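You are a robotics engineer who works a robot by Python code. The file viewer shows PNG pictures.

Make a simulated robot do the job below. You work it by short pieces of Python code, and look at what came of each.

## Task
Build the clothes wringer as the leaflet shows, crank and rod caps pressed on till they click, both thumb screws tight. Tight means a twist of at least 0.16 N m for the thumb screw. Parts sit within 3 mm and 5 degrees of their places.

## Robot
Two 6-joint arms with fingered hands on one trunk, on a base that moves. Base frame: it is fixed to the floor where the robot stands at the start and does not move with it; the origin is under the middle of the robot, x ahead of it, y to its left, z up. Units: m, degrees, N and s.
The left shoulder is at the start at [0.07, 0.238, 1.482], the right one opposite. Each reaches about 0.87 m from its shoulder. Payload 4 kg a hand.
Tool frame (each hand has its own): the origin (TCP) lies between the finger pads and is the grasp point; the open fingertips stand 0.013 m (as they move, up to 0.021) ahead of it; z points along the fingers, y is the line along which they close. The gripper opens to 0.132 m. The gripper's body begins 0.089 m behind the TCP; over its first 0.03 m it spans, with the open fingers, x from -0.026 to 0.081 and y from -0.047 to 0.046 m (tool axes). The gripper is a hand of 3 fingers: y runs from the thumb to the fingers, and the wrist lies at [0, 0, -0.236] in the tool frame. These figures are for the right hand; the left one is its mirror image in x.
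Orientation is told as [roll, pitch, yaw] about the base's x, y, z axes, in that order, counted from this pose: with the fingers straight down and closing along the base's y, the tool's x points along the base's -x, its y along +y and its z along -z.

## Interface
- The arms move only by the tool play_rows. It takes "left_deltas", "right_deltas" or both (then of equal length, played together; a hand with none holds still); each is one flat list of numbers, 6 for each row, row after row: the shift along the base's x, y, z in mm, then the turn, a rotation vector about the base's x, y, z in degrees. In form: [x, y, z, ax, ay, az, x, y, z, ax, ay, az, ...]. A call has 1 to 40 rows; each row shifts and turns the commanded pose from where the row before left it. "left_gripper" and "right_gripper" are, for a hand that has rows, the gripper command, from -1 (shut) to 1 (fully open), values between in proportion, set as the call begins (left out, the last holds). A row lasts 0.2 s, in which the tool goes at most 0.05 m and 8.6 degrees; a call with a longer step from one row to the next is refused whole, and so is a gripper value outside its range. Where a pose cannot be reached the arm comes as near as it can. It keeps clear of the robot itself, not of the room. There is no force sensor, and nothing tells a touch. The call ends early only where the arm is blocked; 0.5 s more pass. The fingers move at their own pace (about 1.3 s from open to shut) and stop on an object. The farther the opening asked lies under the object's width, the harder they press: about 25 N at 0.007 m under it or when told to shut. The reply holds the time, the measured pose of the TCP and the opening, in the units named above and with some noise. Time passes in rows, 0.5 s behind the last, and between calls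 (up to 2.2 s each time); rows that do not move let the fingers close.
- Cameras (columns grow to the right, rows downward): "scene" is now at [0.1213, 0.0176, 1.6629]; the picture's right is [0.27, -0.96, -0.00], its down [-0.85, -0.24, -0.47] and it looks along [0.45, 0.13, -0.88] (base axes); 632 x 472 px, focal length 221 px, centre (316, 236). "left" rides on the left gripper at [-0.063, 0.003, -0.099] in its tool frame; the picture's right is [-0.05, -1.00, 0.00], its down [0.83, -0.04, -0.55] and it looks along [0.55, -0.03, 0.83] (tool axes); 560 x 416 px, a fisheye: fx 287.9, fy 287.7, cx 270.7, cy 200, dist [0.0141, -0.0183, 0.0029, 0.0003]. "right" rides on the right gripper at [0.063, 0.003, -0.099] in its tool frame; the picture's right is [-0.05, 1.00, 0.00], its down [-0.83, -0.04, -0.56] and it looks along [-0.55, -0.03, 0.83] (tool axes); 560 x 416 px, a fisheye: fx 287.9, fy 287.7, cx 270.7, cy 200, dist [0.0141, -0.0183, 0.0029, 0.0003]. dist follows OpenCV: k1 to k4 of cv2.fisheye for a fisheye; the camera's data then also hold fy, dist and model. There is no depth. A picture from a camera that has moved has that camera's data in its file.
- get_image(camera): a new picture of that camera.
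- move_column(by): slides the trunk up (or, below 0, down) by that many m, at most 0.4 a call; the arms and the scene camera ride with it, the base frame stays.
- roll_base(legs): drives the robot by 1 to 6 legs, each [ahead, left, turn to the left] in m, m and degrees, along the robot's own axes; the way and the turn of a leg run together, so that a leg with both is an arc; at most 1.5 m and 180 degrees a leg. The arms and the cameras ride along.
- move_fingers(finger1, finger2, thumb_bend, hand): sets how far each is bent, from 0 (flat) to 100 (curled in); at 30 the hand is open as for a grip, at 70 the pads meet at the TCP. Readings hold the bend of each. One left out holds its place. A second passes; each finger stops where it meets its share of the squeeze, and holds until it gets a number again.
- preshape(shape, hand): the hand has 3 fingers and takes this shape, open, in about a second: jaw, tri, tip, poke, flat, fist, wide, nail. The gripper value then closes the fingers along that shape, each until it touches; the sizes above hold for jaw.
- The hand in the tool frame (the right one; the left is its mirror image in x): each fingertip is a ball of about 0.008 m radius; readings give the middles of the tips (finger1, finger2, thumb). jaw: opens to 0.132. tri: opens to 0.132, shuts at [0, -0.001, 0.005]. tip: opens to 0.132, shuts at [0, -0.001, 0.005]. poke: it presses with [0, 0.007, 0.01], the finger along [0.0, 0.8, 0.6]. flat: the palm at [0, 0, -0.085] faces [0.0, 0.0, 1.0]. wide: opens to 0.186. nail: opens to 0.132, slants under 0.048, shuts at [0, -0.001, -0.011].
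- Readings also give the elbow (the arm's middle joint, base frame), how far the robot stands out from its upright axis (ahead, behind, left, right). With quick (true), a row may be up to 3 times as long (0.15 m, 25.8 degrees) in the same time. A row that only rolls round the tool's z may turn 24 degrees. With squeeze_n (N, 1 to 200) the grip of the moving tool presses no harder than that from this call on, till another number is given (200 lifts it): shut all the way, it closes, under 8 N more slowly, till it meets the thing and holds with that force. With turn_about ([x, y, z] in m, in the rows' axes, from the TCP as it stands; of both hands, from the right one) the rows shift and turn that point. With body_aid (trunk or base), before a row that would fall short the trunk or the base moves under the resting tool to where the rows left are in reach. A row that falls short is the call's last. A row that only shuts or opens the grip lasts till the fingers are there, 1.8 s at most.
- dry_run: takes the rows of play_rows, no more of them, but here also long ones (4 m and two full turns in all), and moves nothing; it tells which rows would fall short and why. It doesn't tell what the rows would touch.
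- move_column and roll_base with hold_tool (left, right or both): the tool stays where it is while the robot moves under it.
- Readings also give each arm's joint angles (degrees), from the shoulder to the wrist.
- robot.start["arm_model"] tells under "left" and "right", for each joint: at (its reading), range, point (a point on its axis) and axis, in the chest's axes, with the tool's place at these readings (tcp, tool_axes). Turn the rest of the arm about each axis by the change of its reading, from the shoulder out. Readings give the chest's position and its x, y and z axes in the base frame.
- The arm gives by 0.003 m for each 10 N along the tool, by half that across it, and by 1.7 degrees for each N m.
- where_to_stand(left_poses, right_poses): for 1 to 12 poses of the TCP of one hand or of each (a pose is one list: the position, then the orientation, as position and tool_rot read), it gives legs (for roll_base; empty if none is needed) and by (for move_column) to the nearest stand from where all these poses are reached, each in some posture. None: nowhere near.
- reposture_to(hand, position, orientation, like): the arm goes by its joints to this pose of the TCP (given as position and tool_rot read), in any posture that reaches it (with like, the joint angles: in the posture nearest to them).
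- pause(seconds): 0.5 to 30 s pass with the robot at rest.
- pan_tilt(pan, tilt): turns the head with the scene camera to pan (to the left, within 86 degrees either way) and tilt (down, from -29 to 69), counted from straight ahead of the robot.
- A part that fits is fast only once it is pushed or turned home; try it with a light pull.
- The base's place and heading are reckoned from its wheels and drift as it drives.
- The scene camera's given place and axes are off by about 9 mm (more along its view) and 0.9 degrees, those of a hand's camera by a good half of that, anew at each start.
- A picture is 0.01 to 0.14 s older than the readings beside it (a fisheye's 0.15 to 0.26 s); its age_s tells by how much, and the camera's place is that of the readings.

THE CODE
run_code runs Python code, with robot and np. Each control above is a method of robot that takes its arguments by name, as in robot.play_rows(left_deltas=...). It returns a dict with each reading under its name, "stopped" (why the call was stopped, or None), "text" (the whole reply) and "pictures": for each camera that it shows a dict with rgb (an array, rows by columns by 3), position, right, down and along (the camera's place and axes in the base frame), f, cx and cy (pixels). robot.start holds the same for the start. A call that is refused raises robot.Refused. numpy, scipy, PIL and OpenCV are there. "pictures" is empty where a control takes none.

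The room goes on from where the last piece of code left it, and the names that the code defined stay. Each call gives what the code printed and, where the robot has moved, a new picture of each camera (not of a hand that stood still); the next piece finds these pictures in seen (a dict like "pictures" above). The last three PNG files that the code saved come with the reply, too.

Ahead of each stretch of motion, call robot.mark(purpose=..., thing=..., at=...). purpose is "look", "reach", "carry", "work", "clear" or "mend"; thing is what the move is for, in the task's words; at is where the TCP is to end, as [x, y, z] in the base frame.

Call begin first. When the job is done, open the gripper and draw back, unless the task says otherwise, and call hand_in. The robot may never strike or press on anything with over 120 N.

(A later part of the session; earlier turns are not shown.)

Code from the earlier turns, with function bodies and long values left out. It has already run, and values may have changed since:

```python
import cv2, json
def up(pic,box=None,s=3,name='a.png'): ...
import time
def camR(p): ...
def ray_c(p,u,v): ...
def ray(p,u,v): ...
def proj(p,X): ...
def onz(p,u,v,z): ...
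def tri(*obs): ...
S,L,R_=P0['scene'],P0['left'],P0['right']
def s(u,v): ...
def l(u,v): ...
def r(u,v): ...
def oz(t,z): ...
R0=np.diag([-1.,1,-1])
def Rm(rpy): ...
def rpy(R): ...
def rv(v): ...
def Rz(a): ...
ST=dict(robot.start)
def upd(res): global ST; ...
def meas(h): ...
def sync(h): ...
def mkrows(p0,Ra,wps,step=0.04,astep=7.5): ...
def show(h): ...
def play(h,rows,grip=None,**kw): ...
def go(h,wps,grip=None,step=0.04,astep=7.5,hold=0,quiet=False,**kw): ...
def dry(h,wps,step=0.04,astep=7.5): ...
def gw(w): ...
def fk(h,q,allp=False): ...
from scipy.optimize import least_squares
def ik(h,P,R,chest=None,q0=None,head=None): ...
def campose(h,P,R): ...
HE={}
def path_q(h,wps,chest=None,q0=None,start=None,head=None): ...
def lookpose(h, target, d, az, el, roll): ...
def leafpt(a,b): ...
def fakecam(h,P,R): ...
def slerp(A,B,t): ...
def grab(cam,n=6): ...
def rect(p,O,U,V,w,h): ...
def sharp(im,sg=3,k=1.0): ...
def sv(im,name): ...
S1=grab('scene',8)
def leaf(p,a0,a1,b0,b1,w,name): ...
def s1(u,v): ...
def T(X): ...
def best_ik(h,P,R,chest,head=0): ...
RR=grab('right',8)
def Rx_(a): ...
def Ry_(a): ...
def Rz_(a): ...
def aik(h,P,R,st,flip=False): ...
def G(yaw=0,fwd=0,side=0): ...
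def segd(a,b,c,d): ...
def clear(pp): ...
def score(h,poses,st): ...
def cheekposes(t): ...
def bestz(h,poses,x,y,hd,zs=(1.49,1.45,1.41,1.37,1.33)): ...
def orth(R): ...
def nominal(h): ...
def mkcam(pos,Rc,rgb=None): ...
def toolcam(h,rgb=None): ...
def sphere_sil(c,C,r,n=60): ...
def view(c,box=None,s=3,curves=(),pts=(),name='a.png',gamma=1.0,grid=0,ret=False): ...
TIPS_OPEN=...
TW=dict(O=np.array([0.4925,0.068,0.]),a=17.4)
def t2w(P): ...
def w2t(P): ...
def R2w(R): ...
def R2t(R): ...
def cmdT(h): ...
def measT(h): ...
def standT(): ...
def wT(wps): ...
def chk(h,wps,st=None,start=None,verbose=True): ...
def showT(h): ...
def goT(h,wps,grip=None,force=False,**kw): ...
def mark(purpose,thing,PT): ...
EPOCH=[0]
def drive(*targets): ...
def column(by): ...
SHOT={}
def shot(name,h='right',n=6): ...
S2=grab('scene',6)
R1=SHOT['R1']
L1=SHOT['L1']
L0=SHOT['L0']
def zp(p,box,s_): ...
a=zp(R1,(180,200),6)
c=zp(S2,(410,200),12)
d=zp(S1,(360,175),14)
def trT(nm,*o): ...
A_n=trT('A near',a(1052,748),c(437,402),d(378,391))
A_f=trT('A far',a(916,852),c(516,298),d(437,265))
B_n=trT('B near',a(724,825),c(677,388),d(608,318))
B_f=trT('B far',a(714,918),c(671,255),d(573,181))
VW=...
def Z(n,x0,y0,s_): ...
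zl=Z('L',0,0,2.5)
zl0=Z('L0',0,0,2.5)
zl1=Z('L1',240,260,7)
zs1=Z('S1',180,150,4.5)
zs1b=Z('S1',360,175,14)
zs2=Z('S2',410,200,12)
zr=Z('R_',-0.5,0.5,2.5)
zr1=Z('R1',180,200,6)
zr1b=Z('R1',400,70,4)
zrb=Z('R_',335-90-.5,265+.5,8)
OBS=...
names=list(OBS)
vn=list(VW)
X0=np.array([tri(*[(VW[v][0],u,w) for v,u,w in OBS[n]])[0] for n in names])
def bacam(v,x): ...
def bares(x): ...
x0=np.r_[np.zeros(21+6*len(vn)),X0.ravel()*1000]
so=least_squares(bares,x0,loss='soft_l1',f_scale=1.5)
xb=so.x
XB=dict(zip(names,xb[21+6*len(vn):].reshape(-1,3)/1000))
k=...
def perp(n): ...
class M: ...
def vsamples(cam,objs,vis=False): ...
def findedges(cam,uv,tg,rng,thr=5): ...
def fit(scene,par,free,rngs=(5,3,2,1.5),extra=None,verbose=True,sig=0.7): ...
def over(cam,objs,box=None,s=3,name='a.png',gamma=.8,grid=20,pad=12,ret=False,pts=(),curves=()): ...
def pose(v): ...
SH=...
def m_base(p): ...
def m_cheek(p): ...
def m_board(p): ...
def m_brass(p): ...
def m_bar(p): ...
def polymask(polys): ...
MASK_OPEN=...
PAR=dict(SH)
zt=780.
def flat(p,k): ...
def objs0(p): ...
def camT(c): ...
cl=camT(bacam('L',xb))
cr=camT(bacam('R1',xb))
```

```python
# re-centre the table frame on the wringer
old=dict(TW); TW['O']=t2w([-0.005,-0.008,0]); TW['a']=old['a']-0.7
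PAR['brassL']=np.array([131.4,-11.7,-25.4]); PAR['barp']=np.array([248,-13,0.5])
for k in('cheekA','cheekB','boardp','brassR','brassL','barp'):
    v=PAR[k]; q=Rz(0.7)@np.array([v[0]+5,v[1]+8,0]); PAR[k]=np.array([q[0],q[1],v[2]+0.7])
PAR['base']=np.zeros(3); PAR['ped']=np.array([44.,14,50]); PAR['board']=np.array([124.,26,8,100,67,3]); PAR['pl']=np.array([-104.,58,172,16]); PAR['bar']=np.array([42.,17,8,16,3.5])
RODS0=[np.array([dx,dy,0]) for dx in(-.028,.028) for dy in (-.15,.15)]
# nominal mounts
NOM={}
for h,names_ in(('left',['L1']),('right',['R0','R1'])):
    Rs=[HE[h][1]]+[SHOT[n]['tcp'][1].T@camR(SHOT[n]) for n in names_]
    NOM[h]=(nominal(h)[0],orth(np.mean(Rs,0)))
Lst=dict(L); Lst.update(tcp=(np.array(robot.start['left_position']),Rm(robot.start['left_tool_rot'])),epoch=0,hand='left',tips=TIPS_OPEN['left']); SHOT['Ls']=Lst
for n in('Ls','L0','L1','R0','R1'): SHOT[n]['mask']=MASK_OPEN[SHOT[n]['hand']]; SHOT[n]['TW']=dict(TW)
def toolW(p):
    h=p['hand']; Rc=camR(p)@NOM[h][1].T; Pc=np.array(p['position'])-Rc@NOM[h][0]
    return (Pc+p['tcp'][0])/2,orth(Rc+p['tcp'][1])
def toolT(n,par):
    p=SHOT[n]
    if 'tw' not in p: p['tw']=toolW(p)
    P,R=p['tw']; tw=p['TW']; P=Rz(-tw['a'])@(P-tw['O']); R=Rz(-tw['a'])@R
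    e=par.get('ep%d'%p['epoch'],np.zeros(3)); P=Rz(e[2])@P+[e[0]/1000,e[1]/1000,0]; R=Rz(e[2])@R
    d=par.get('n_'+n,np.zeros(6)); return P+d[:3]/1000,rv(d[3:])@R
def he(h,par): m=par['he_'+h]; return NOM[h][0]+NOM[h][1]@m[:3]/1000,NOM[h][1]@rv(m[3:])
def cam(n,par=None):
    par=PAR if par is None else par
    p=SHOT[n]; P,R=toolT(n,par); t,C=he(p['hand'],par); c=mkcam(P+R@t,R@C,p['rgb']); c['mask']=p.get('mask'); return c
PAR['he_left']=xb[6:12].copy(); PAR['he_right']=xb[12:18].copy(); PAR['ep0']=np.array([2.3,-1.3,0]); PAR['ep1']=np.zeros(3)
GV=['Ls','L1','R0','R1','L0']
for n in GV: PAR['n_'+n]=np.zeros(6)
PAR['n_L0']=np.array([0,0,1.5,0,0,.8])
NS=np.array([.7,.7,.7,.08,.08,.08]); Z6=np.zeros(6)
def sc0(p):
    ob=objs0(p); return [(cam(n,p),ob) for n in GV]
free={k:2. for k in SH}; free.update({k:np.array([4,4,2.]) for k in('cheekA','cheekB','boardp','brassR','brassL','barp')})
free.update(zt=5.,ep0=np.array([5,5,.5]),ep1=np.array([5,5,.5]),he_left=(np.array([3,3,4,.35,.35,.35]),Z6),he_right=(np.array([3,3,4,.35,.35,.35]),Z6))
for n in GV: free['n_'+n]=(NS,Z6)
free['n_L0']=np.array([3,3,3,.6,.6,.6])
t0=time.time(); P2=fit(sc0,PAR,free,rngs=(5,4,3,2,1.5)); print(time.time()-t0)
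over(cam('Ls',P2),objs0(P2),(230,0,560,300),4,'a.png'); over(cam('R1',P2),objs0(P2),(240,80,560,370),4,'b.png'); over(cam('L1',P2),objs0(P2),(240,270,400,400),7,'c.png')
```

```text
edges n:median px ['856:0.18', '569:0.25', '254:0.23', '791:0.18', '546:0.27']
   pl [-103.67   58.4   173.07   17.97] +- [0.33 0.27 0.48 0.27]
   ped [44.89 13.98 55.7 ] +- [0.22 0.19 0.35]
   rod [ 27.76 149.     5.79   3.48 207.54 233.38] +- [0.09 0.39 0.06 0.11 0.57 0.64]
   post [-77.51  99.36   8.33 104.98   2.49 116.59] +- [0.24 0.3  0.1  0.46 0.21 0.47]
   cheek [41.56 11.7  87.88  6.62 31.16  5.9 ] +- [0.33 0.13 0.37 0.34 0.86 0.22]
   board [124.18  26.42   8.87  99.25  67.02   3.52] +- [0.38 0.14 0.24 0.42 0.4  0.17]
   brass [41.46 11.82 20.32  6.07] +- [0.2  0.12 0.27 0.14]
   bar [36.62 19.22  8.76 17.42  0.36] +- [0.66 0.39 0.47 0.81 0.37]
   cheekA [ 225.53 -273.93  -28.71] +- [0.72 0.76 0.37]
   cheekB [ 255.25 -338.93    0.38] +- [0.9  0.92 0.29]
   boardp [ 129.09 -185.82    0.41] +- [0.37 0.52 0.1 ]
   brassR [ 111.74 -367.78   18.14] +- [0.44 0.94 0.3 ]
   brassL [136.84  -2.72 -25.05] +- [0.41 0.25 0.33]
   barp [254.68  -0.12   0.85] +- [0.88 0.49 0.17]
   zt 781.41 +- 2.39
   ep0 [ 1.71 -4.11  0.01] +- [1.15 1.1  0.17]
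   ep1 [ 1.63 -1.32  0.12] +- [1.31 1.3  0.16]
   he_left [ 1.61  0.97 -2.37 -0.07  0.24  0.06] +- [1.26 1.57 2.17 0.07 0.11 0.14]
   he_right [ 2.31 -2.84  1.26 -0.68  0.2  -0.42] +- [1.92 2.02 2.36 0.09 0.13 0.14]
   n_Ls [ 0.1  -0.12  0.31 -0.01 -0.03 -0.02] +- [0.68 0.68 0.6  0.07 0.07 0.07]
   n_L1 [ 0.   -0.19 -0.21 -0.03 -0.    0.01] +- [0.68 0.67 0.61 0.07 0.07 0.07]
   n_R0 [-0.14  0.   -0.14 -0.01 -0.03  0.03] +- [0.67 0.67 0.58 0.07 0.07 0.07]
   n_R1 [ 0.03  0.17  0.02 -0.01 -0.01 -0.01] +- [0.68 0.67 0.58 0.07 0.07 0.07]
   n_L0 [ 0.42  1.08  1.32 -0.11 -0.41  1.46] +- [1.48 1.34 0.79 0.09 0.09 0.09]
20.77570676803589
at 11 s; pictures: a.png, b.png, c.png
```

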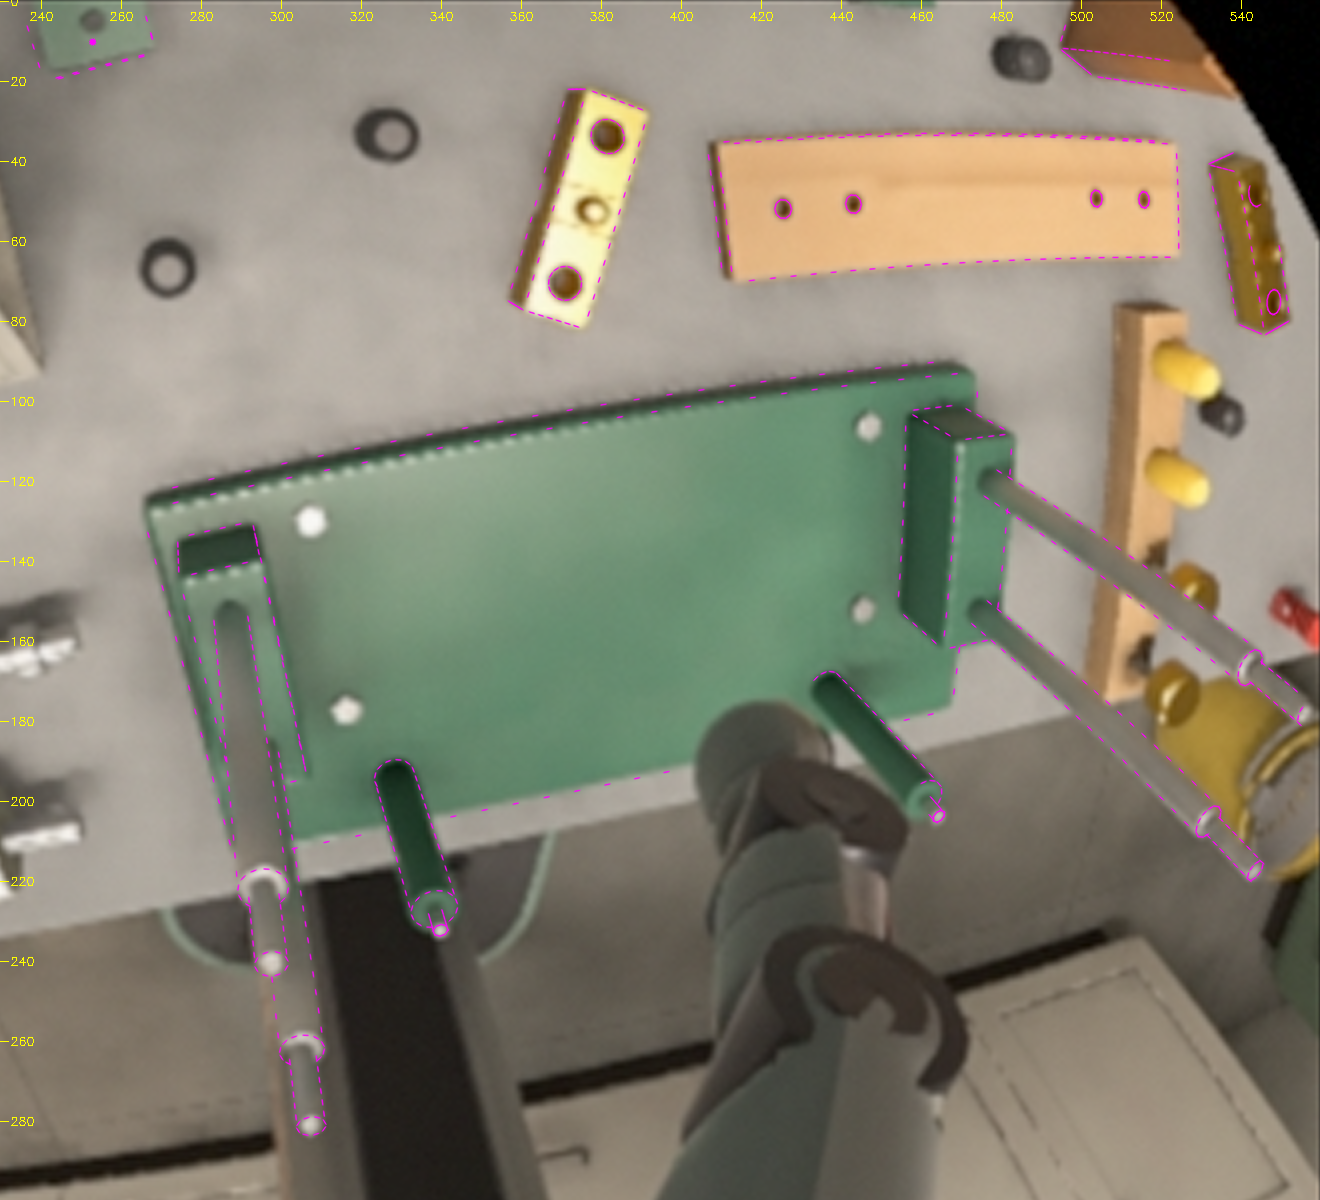

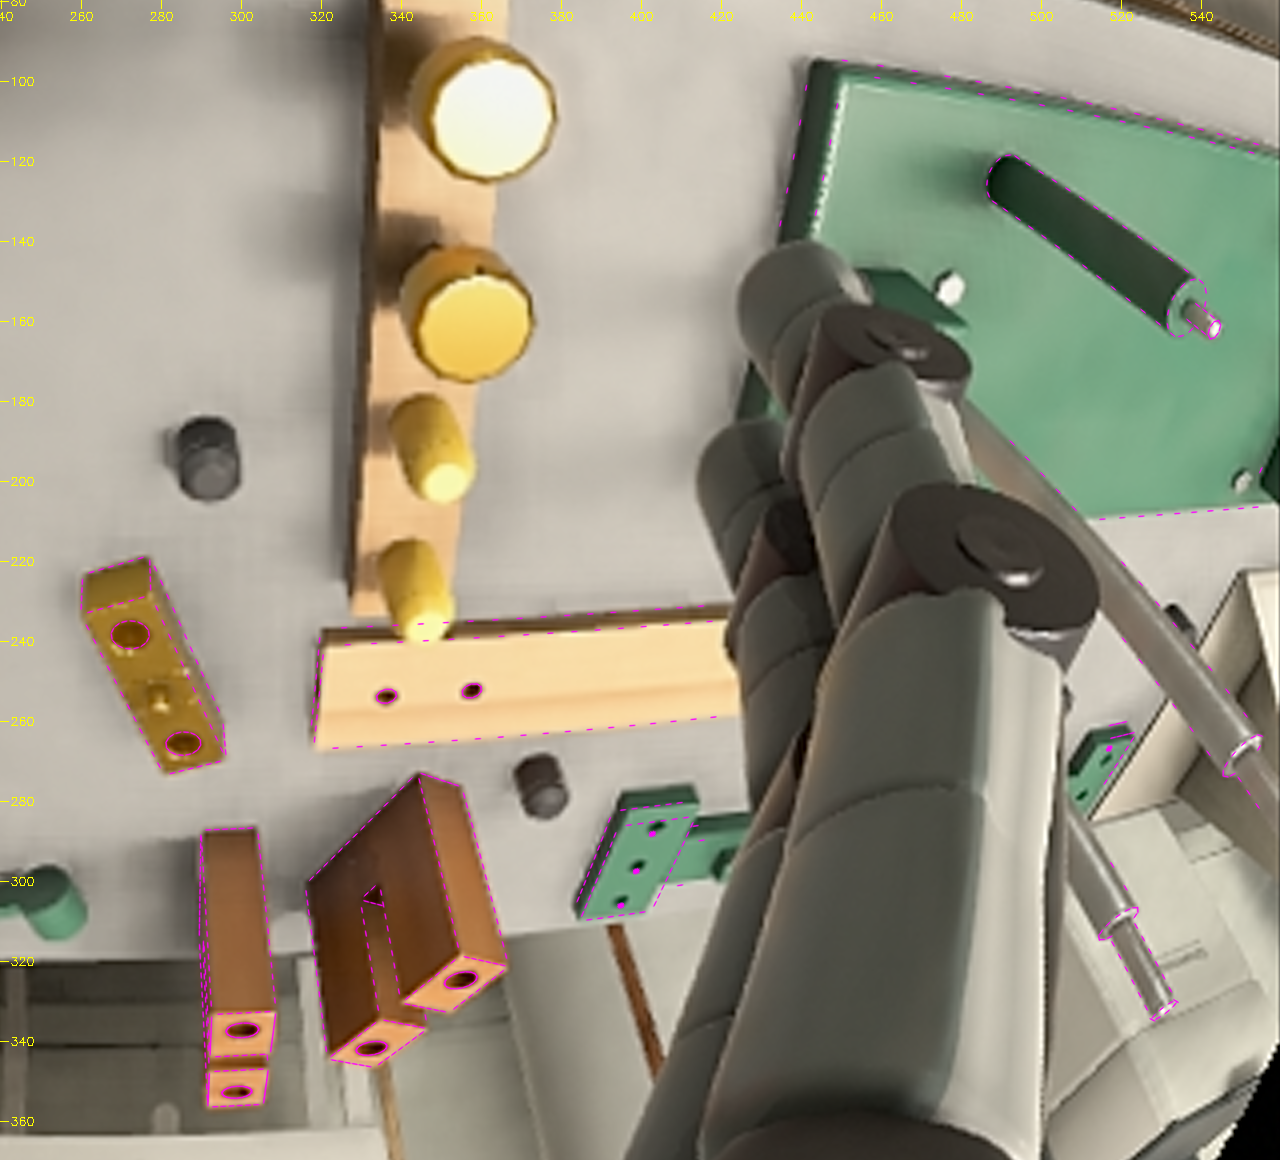

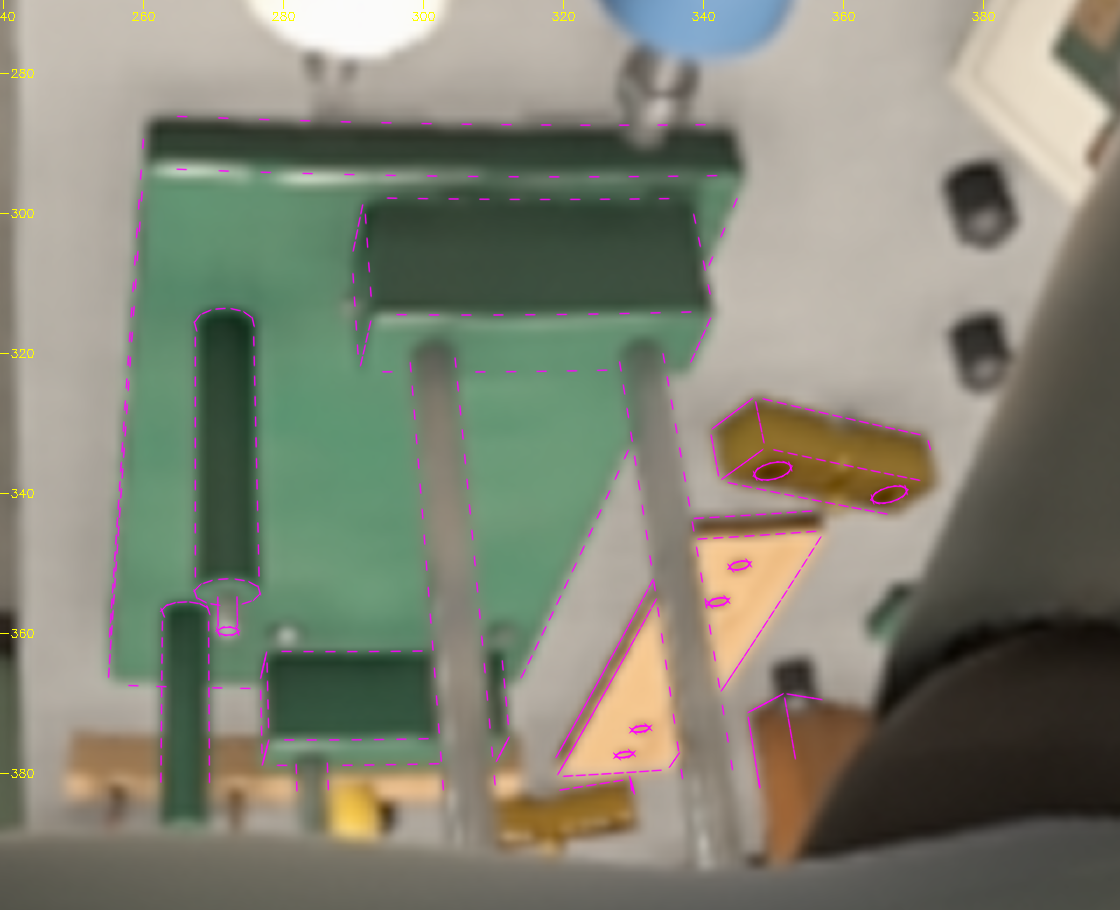

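```python
PAR=P2; PAR['bar']=np.array([42.,19,11,17,3.8]); PAR['barp']=np.array([252,0,.85])
def Gc(yaw,tilt): return Rz(yaw)@rv([0,-tilt,0])@R0
def handsph(h,P,R,w=0.132):
    sx=1 if h=='right' else -1; y=w/2+.009
    L_=[((sx*.063,0,-.105),.028),((sx*.05,0,-.135),.03),((0,0,-.12),.045),((0,0,-.17),.045),((0,0,-.236),.055)]
    for sg in(1,-1):
        for x in((.012,-.012) if sg>0 else(0,)): L_+=[((x,sg*y,.008),.009),((x,sg*(y*.85+.02),-.02),.012),((x,sg*(y*.6+.027),-.05),.014)]
    return [(P+R@np.array(c),r_) for c,r_ in L_]
def handclear(h,wps,w=0.132,start=None):
    p,R=cmdT(h) if start is None else start; rows,_,_=mkrows(p,R,wps,0.015,4); best=(9,)
    for i,r_ in enumerate(rows):
        p=p+np.array(r_[:3])/1000; R=rv(r_[3:])@R
        for k,(c,rad) in enumerate(handsph(h,p,R,w)):
            for ro in RODS0:
                d=np.linalg.norm(c-[ro[0],ro[1],np.clip(c[2],.8,1.015)])-rad-.006
                if d<best[0]: best=(round(d,4),k,np.round(p,3))
    print('hand-rod clearance',best); return best[0]
def setepoch(k):
    """fold the fitted drift of epoch k into TW, so that commands in the table frame land right"""
    e=PAR['ep%d'%k]; tw=EPTW[k]; a=tw['a']-e[2]; TW['a']=a; TW['O']=tw['O']-Rz(a)@[e[0]/1000,e[1]/1000,0]
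EPTW={0:dict(TW),1:dict(TW)}
setepoch(1)
_shot=shot
def shot(name,h='right',n=6,mask=None):
    p=_shot(name,h,n); EPTW.setdefault(EPOCH[0],dict(TW)); p['TW']=EPTW[EPOCH[0]]; PAR.setdefault('ep%d'%EPOCH[0],np.zeros(3)); PAR['n_'+name]=np.zeros(6)
    p['mask']=polymask([]) if mask is None else mask; return p
def cheekgrasp(k,tilt=30):
    Ro,to=flat(PAR,k); R=Gc(PAR[k][2],tilt); return to+Ro@np.array([-0.024,0,0.070])-0.009*R[:,2],R
Pg,Rg=cheekgrasp('cheekA'); Ppre=Pg+[0,0,0.05]-Rz(PAR['cheekA'][2])@[0.012,0,0]
wps=[((0.08,-0.325,0.965),Gc(-8,20)),((0.155,-0.285,0.93),Gc(-18,27)),(Ppre,Rg)]
print(Pg,Ppre); chk('right',wps); chk('right',wps+[(Pg,Rg)]); handclear('right',wps+[(Pg,Rg)],0.06); dry('right',wT(wps+[(Pg,Rg)]))
```

```text
[ 0.2005 -0.2602  0.8592] [ 0.19   -0.2545  0.9092]
rows 10 min margin 20.4 at row 9 [ 31.   9.  42.  -8. -47. -59.] end q [ 31.   9.  42.  -8. -47. -59.] rod clearance 0.069 max joint step 10
rows 12 min margin -8.9 at row 11 None end q None rod clearance -1.000 max joint step 18
hand-rod clearance (np.float64(0.039), 4, array([ 0.201, -0.26 ,  0.859]))
12 right hand would fall short: row 12 (row 12: the arm is stretched; short by 0.012 m and 0.0 degrees; the last pose is in reach with the trunk moved by -0.1 m; with body_aid the robot looks for a place from which the rows are in reach)
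right fingertips at the last pose, as now bent (base frame): [[0.762, -0.059, 0.85], [0.782, -0.064, 0.862], [0.74, -0.207, 0.857]]
at 11 s; pictures: scene
```

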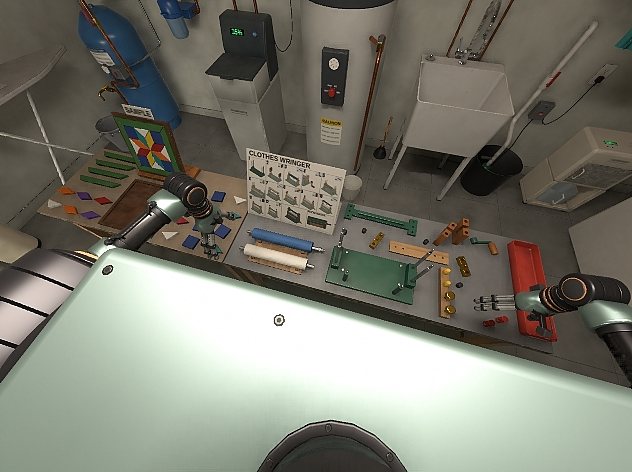

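```python
st=standT(); print(st)
PgB,RgB=cheekgrasp('cheekB')
def seat(y,dz): R=Gc(0,30); return np.array([-0.024,y,PAR['zt']/1000+0.0557+0.070+dz])-0.009*R[:,2],R
for dz in(0,-.04,-.06,-.08,-.1,-.12):
    s_=(st[0],st[1],st[2],st[3]+dz); o=[]
    for P,R in((Pg,Rg),(PgB,RgB),seat(-.149,0),seat(-.149,0.19)):
        q,m,pp=aik('right',P,R,s_); o.append((round(m,1),None if q is None else np.round(q).tolist(),None if q is None else round(clear(pp),3)))
    print(dz,o)
```

```text
(np.float64(-0.46944416322707433), np.float64(0.11725057413554087), np.float64(1.1210841003073284), 1.4820000000000002)
0 [(np.float64(-8.9), None, None), (np.float64(-28.7), None, None), (np.float64(30.1), [-17.0, 7.0, 103.0, 5.0, -56.0, -87.0], np.float64(0.105)), (np.float64(10.7), [-11.0, 16.0, 133.0, 11.0, -91.0, -78.0], np.float64(0.263))]
-0.04 [(np.float64(8.0), [37.0, 9.0, 30.0, -9.0, -41.0, -59.0], np.float64(0.035)), (np.float64(-17.0), None, None), (np.float64(31.4), [-17.0, 8.0, 111.0, 6.0, -63.0, -85.0], np.float64(0.105)), (np.float64(6.5), [-7.0, 19.0, 138.0, 14.0, -99.0, -75.0], np.float64(0.257))]
-0.06 [(np.float64(18.1), [34.0, 9.0, 40.0, -7.0, -47.0, -60.0], np.float64(0.031)), (np.float64(-11.5), None, None), (np.float64(29.7), [-17.0, 9.0, 114.0, 6.0, -67.0, -85.0], np.float64(0.105)), (np.float64(4.7), [-4.0, 20.0, 139.0, 16.0, -103.0, -74.0], np.float64(0.251))]
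-0.08 [(np.float64(25.4), [32.0, 10.0, 47.0, -6.0, -53.0, -61.0], np.float64(0.028)), (np.float64(-6.1), None, None), (np.float64(26.2), [-17.0, 10.0, 118.0, 7.0, -70.0, -84.0], np.float64(0.105)), (np.float64(3.2), [-1.0, 21.0, 141.0, 18.0, -107.0, -72.0], np.float64(0.245))]
-0.1 [(np.float64(31.2), [30.0, 10.0, 53.0, -5.0, -57.0, -61.0], np.float64(0.026)), (np.float64(-1.0), None, None), (np.float64(23.0), [-17.0, 11.0, 121.0, 7.0, -74.0, -83.0], np.float64(0.105)), (np.float64(2.0), [2.0, 22.0, 142.0, 21.0, -111.0, -70.0], np.float64(0.237))]
-0.12 [(np.float64(33.6), [30.0, 11.0, 58.0, -4.0, -61.0, -62.0], np.float64(0.024)), (np.float64(8.8), [43.0, 22.0, 31.0, 29.0, -48.0, -115.0], np.float64(0.118)), (np.float64(19.9), [-16.0, 12.0, 124.0, 8.0, -78.0, -82.0], np.float64(0.105)), (np.float64(-0.5), [6.0, 23.0, 143.0, 23.0, -115.0, -69.0], np.float64(0.227))]
at 11 s; pictures: none, as the robot has not moved
```

```python
wps=[((0.08,-0.325,1.0),Gc(-8,20)),((0.155,-0.285,0.985),Gc(-18,27)),(Ppre+[0,0,.06],Rg)]
handclear('right',wps,0.06)
mark('reach','side cheek',Pg)
goT('right',wps,grip=gw(0.055),hold=1)
ims=[robot.get_image(camera='right') for i in range(6)]
g=[np.float32(cv2.cvtColor(x['pictures']['right']['rgb'],cv2.COLOR_RGB2GRAY))[40:160,150:400] for x in ims]
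print([np.round(cv2.phaseCorrelate(g[-1],x)[0],2) for x in g],[x.get('taken') for x in ims],[x['pictures']['right']['age_s'] for x in ims],[x['pictures']['right']['position'] for x in ims])
shot('cA1'); print(ST['right_fingertips'])
column(-0.06)
```

```text
hand-rod clearance (np.float64(0.0534), 0, array([ 0.19 , -0.254,  0.969]))
rows 10 min margin 30.2 at row 0 [ -8.  50.  94.  49. -81. -85.] end q [ 27.  10.  60.  -5. -61. -61.] rod clearance 0.116 max joint step 8
right T pos [ 0.188  -0.2526  0.97  ] err mm [-2.   1.8  0.8] deg [ 0.2 -0.1 -0.1] w 0.0541 bend [54.0, 54.0, 53.0] q [25.2, 9.8, 0.0, 63.9, -5.0, -62.4, -61.3] t 14.6
[array([-0.02, -0.02]), array([-0.  , -0.02]), array([-0.  , -0.01]), array([-0.01,  0.  ]), array([-0.01, -0.01]), array([0., 0.])] ['', '', '', '', '', ''] [0.187, 0.187, 0.187, 0.187, 0.187, 0.187] [array([ 0.6408, -0.1048,  1.0233]), array([ 0.6408, -0.1048,  1.0233]), array([ 0.6408, -0.1048,  1.0233]), array([ 0.6408, -0.1048,  1.0233]), array([ 0.6408, -0.1048,  1.0233]), array([ 0.6408, -0.1048,  1.0233])]
[[0.0123, 0.0354, 0.0047], [-0.0123, 0.0345, 0.005], [0.0, -0.0355, 0.0044]]
column -0.06 -0.06
left T pos [-0.1105  0.5339  0.9612] err mm [7.7 1.5 1.2] deg [ 0.  -0.2 -0.2] w 0.132 bend [30.0, 30.0, 30.0] q [-14.2, 49.8, 0.0, 112.3, 47.7, -90.4, -162.9] t 15.9
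right T pos [ 0.1882 -0.2534  0.9102] err mm [-1.8  1.1  1. ] deg [ 0.2 -0.1 -0.1] w 0.0541 bend [54.0, 54.0, 53.0] q [25.1, 9.8, 0.0, 63.7, -5.0, -62.1, -61.2] t 15.9
at 16 s; pictures: scene, right, left
```

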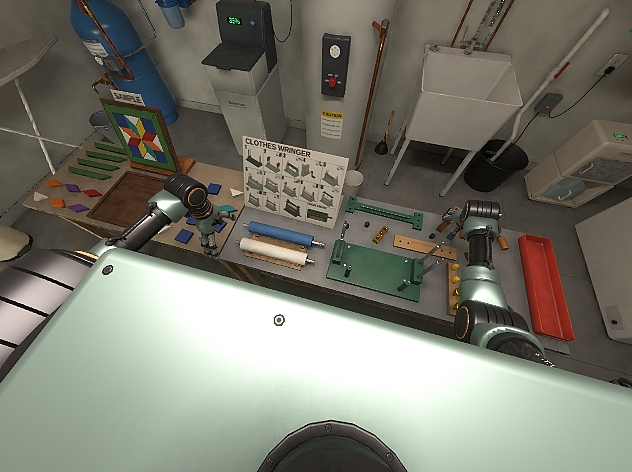

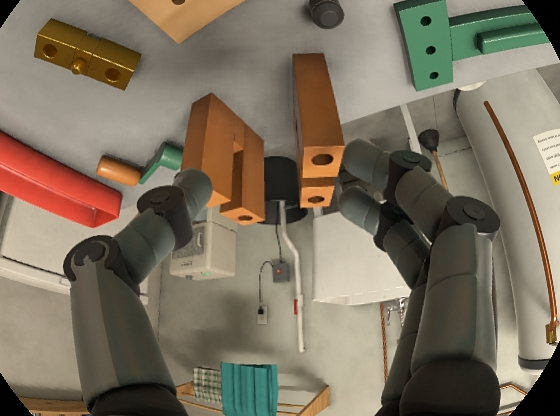

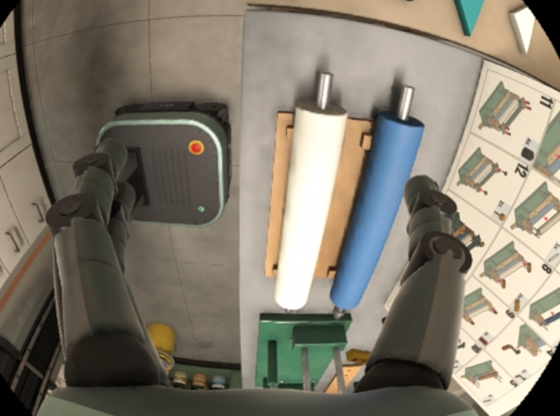

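```python
shot('cA2'); shot('L2','left',mask=MASK_OPEN['left'])
for n,f in(('cA1','a.png'),('cA2','b.png')):
    c_=cam(n); P,R=toolT(n,PAR)
    over(c_,objs0(PAR),(0,0,560,330),2.5,f,curves=[sphere_sil(c_,P+R@t,.008) for t in SHOT[n]['tips']],pts=[P])
    print(P,rpy(R),SHOT[n]['st']['right_tool_rot'],SHOT[n]['st']['robot x, y, heading'])
print(TW,EPTW)
```

```text
[ 0.1886 -0.2533  0.9696] [  0.0975 -30.0235 -28.8228] [0.2, -30.0, -12.3] [0.0048, 0.0383, 17.6]
[ 0.1885 -0.2536  0.9106] [  0.1139 -30.0128 -28.8676] [0.2, -30.0, -12.3] [0.0048, 0.0383, 17.6]
{'O': array([0.4882, 0.0597, 0.    ]), 'a': np.float64(16.57891589969267)} {0: {'O': array([0.4901, 0.0589, 0.    ]), 'a': 16.7}, 1: {'O': array([0.4901, 0.0589, 0.    ]), 'a': 16.7}}
at 16 s; pictures: a.png, b.png
```

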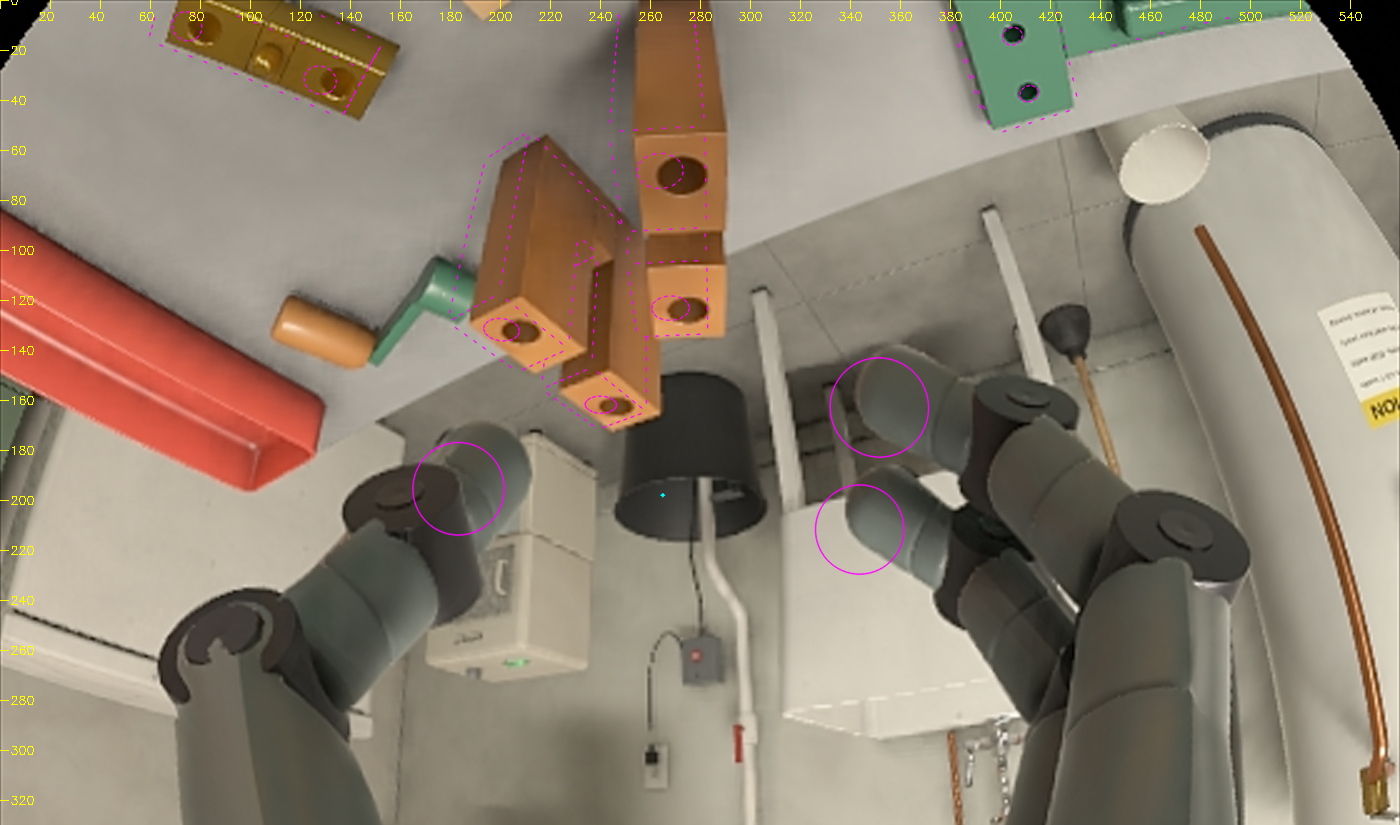

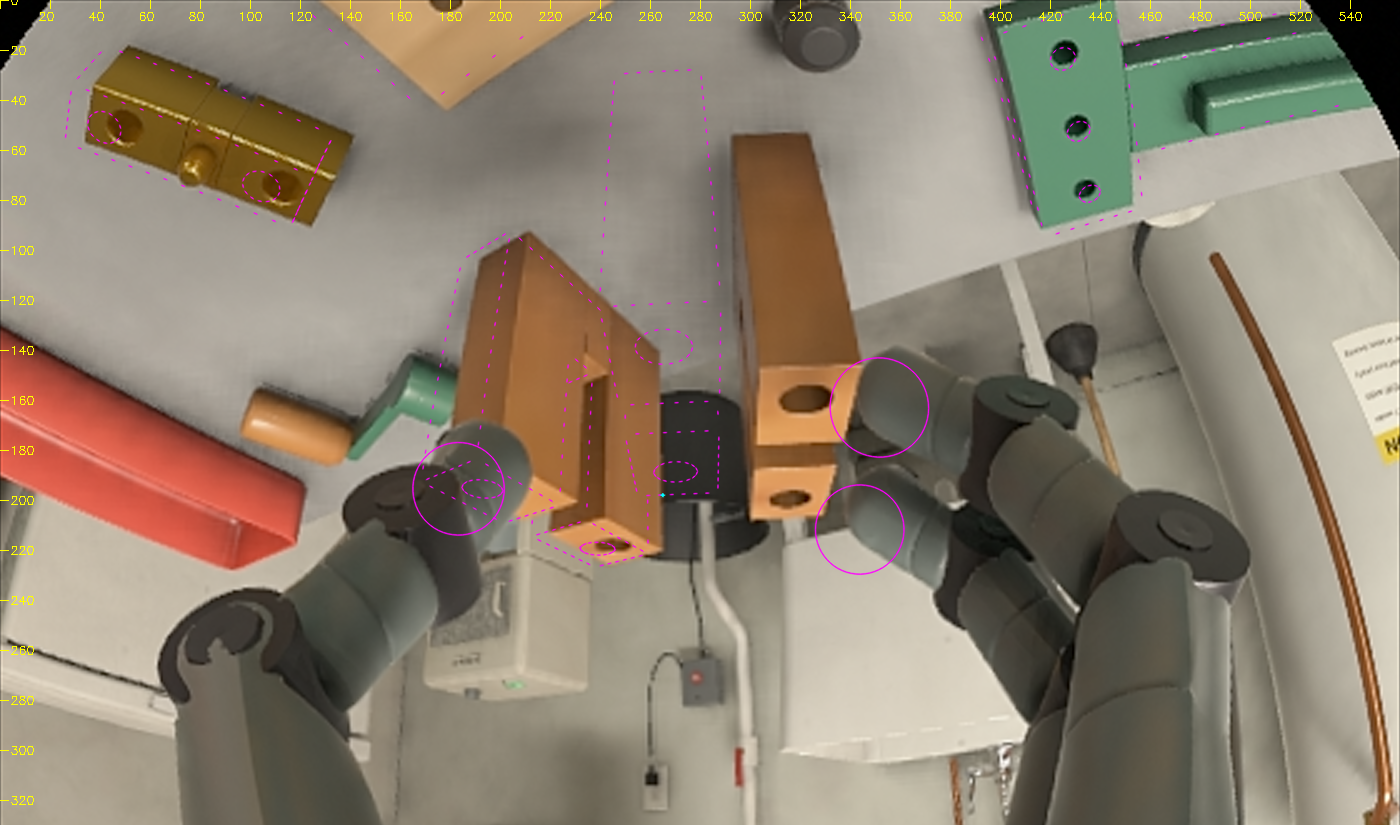

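```python
p=dict(PAR); p['he_right']=PAR['he_right']+np.array([-4.3,2.8,0,0,0,0])
tc=mkcam(*he('right',p))
def onx(c,u,v,x): o,d=ray(c,u,v); return o+d*(x-o[0])/d[0]
for nm,uv,x in(('f dist',(410,159),.021),('f mid',(474,211),.022),('t dist',(159,197),.01),('t mid',(89,253),.011),('open f dist',(464,167),.021),('open f mid',(490,216),.022),('open t dist',(97,202),.01),('open t mid',(84,255),.011)):
    print(nm,onx(tc,*uv,x))
c_=cam('cA2',p); print(onz(c_,322,159.5,.8693),onz(c_,315.5,199,.8693)); c1=cam('cA1',p); print(onz(c1,272.5,69.5,.8693),onz(c1,275,123.5,.8693))
tc['rgb']=SHOT['cA1']['rgb']; cs=[sphere_sil(tc,t,.008) for t in SHOT['cA1']['tips']]
sv(np.hstack([view(tc,(140,130,240,240),7,cs,grid=10,ret=True,gamma=.7),view(tc,(325,130,425,240),7,cs,grid=10,ret=True,gamma=.7)]),'a.png')
```

```text
f dist [ 0.021   0.0468 -0.0155]
f mid [ 0.022   0.0529 -0.0474]
t dist [ 0.01   -0.0413 -0.0167]
t mid [ 0.011  -0.055  -0.0468]
open f dist [ 0.021   0.0668 -0.0212]
open f mid [ 0.022   0.0572 -0.05  ]
open t dist [ 0.01   -0.0682 -0.0182]
open t mid [ 0.011  -0.0565 -0.0478]
[ 0.2381 -0.2484  0.8693] [ 0.2868 -0.2736  0.8693]
[ 0.2058 -0.2617  0.8693] [ 0.2549 -0.2885  0.8693]
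at 16 s; pictures: a.png
```

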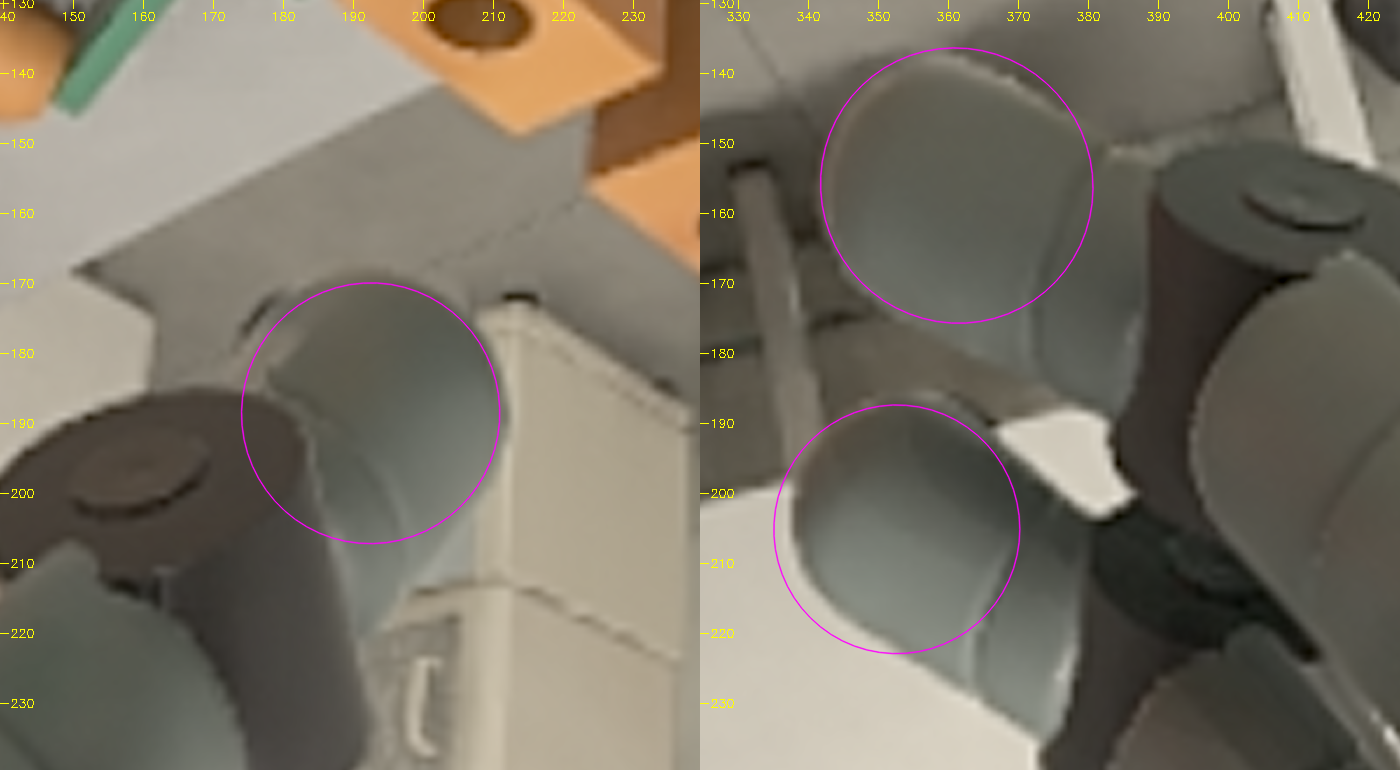

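```python
def m_hand(tips,p,edges=True):
    m=M()
    for i,t in enumerate(np.array(tips)*1000):
        sg=1 if i<2 else -1; y=abs(t[1]); r_=p['tipr'][0 if i<2 else 1]; t=np.array([(12*np.sign(t[0]) if i<2 else 0),t[1],t[2]])
        dj=np.array([t[0],sg*np.interp(y,[8,35,74],[28,45,67]),np.interp(y,[8,35,74],[-9,-16,-20])]); mj=np.array([t[0],sg*np.interp(y,[8,35,74],[46,54,57]),np.interp(y,[8,35,74],[-39,-47,-49])]); bj=np.array([t[0],sg*32,-95.])
        if edges: m.Sph(t,r_,36)
        u=(dj-t)/np.linalg.norm(dj-t)
        m.sol+=[('cyl',t-u*1,dj,r_+1.8),('cyl',t-u*6,t,r_*.66),('cyl',dj-[11,0,0],dj+[11,0,0],9.),('cyl',dj,mj,11.),('cyl',mj-[12,0,0],mj+[12,0,0],11.),('cyl',mj,bj,13.)]
    return m
PAR['tipr']=np.array([7.7,8.5]); PAR['he_right']=p['he_right']
def handob(n,p,edges=True): P,R=toolT(n,p); return (m_hand(SHOT[n]['tips'],p,edges),R,P)
for n in('Ls','L0','L1','L2','R0','R1'): SHOT[n]['tips']=TIPS_OPEN[SHOT[n]['hand']]; SHOT[n]['mask']=polymask([])
for n in('cA1','cA2'): SHOT[n]['tips']=np.array([[.012,.035,.005],[-.012,.035,.005],[0,-.0355,.0044]])
PAR['cheekA2']=np.array([262.4,-261,-27.4]); PAR['cheekA']=np.array([230,-275,-28.6]); PAR['cheekB']=PAR['cheekB']+[3,0,0]
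def m_bar(p):
    a,b,t,w,hr=p['bar']; rx,ry=p['rod'][:2]; m=M(); m.Box((-w,-ry+b,0),(w,ry-b,t),(0,24,0)); rw,rl,rh=p['rib']; m.Box((-rw,-rl,t),(rw,rl,rh),(3,20,0))
    for sy in(-1,1):
        m.Box((-a,sy*ry-b,0),(a,sy*ry+b,t),(10,6,0))
        for x in(-rx,0,rx): m.Cir((x,sy*ry,t),(0,0,1),hr,10)
    return m
PAR['rib']=np.array([7,112.,20]); PAR['bar']=np.array([41.5,17.3,11.5,17.3,4.]); PAR['barp']=np.array([252.5,0,.85])
GV=['Ls','L1','L2','R0','R1','cA1','cA2']
def sc0(p):
    ob=objs0(p); ob2=list(ob); ob2[1]=(ob[1][0],*flat(p,'cheekA2'))
    return [(cam(n,p),(ob2 if n in('cA2','L2') else ob)+[handob(n,p)]) for n in GV]
free={k:1. for k in SH}; free.update({k:np.array([4,4,2.]) for k in('cheekA','cheekA2','cheekB','boardp','brassR','brassL','barp')})
free.update(rib=2.,tipr=.5,zt=5.,ep0=np.array([5,5,.5]),ep1=np.array([5,5,.5]),he_left=(np.array([3,3,4,.35,.35,.35]),Z6),he_right=(np.array([3,3,4,.35,.35,.35]),Z6))
for n in GV: free['n_'+n]=(NS,Z6)
t0=time.time(); P2=fit(sc0,PAR,free,rngs=(7,5,4,3,2,1.5)); print(time.time()-t0)
sc=sc0(P2); over(*sc[-1],(0,0,560,300),2.6,'a.png'); over(*sc[-2],(0,0,560,300),2.6,'b.png')
```

```text
edges n:median px ['879:0.20', '634:0.24', '352:0.22', '254:0.21', '742:0.18', '439:0.14', '535:0.16']
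   pl [-104.58   58.39  173.74   18.38] +- [0.24 0.24 0.29 0.25]
   ped [44.99 14.28 56.76] +- [0.19 0.19 0.31]
   rod [ 27.84 149.62   5.82   3.65 208.66 234.09] +- [0.08 0.22 0.07 0.14 0.36 0.46]
   post [-77.78  99.72   8.36 105.71   2.51 117.49] +- [0.19 0.21 0.1  0.39 0.23 0.39]
   cheek [41.62 11.82 88.86  6.84 31.95  6.42] +- [0.14 0.05 0.19 0.11 0.37 0.07]
   board [124.76  26.64   9.05  99.77  67.4    3.57] +- [0.24 0.12 0.21 0.35 0.36 0.17]
   brass [41.77 11.96 20.79  6.37] +- [0.11 0.09 0.18 0.09]
   bar [41.68 17.88 11.37 17.63  4.06] +- [0.22 0.11 0.27 0.2  0.1 ]
   cheekA [ 226.29 -275.81  -28.9 ] +- [0.39 0.44 0.16]
   cheekA2 [ 259.59 -261.49  -27.37] +- [0.46 0.46 0.15]
   cheekB [ 256.35 -341.32   -0.1 ] +- [0.46 0.53 0.16]
   boardp [ 129.76 -186.81    0.46] +- [0.26 0.32 0.1 ]
   brassR [ 112.36 -370.1    18.12] +- [0.34 0.48 0.18]
   brassL [137.37  -2.77 -25.04] +- [0.29 0.25 0.34]
   barp [255.24  -3.28  -1.92] +- [0.46 0.37 0.1 ]
   rib [  6.76 109.08  22.68] +- [0.22 0.38 0.34]
   tipr [7.64 8.38] +- [0.3  0.26]
   zt 780.57 +- 0.78
   ep0 [ 1.08 -3.48 -0.25] +- [0.94 0.92 0.11]
   ep1 [-0.23 -0.38 -0.17] +- [0.65 0.59 0.08]
   he_left [ 0.5   1.87 -3.28 -0.04  0.39 -0.16] +- [1.15 0.96 1.11 0.06 0.07 0.08]
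   he_right [-2.34 -0.05  1.14 -0.65  0.31 -0.54] +- [0.29 0.27 0.78 0.06 0.08 0.07]
   n_Ls [ 0.44 -0.24  0.17 -0.04 -0.03  0.01] +- [0.66 0.66 0.57 0.07 0.06 0.07]
   n_L1 [-0.25  0.26 -0.37 -0.02  0.02  0.02] +- [0.55 0.59 0.57 0.06 0.07 0.06]
   n_L2 [ 0.18 -0.77  0.34 -0.01 -0.01 -0.01] +- [0.55 0.6  0.58 0.06 0.07 0.06]
   n_R0 [-0.45  0.25 -0.2  -0.02 -0.03  0.07] +- [0.66 0.66 0.55 0.06 0.06 0.07]
   n_R1 [ 0.49  1.   -0.16 -0.02 -0.02  0.06] +- [0.52 0.58 0.46 0.06 0.06 0.06]
   n_cA1 [-0.17 -0.59 -0.39  0.04  0.02 -0.07] +- [0.44 0.46 0.43 0.06 0.06 0.06]
   n_cA2 [-0.29  0.12  0.62  0.03 -0.04 -0.01] +- [0.44 0.45 0.42 0.06 0.06 0.06]
38.064393758773804
at 16 s; pictures: a.png, b.png
```

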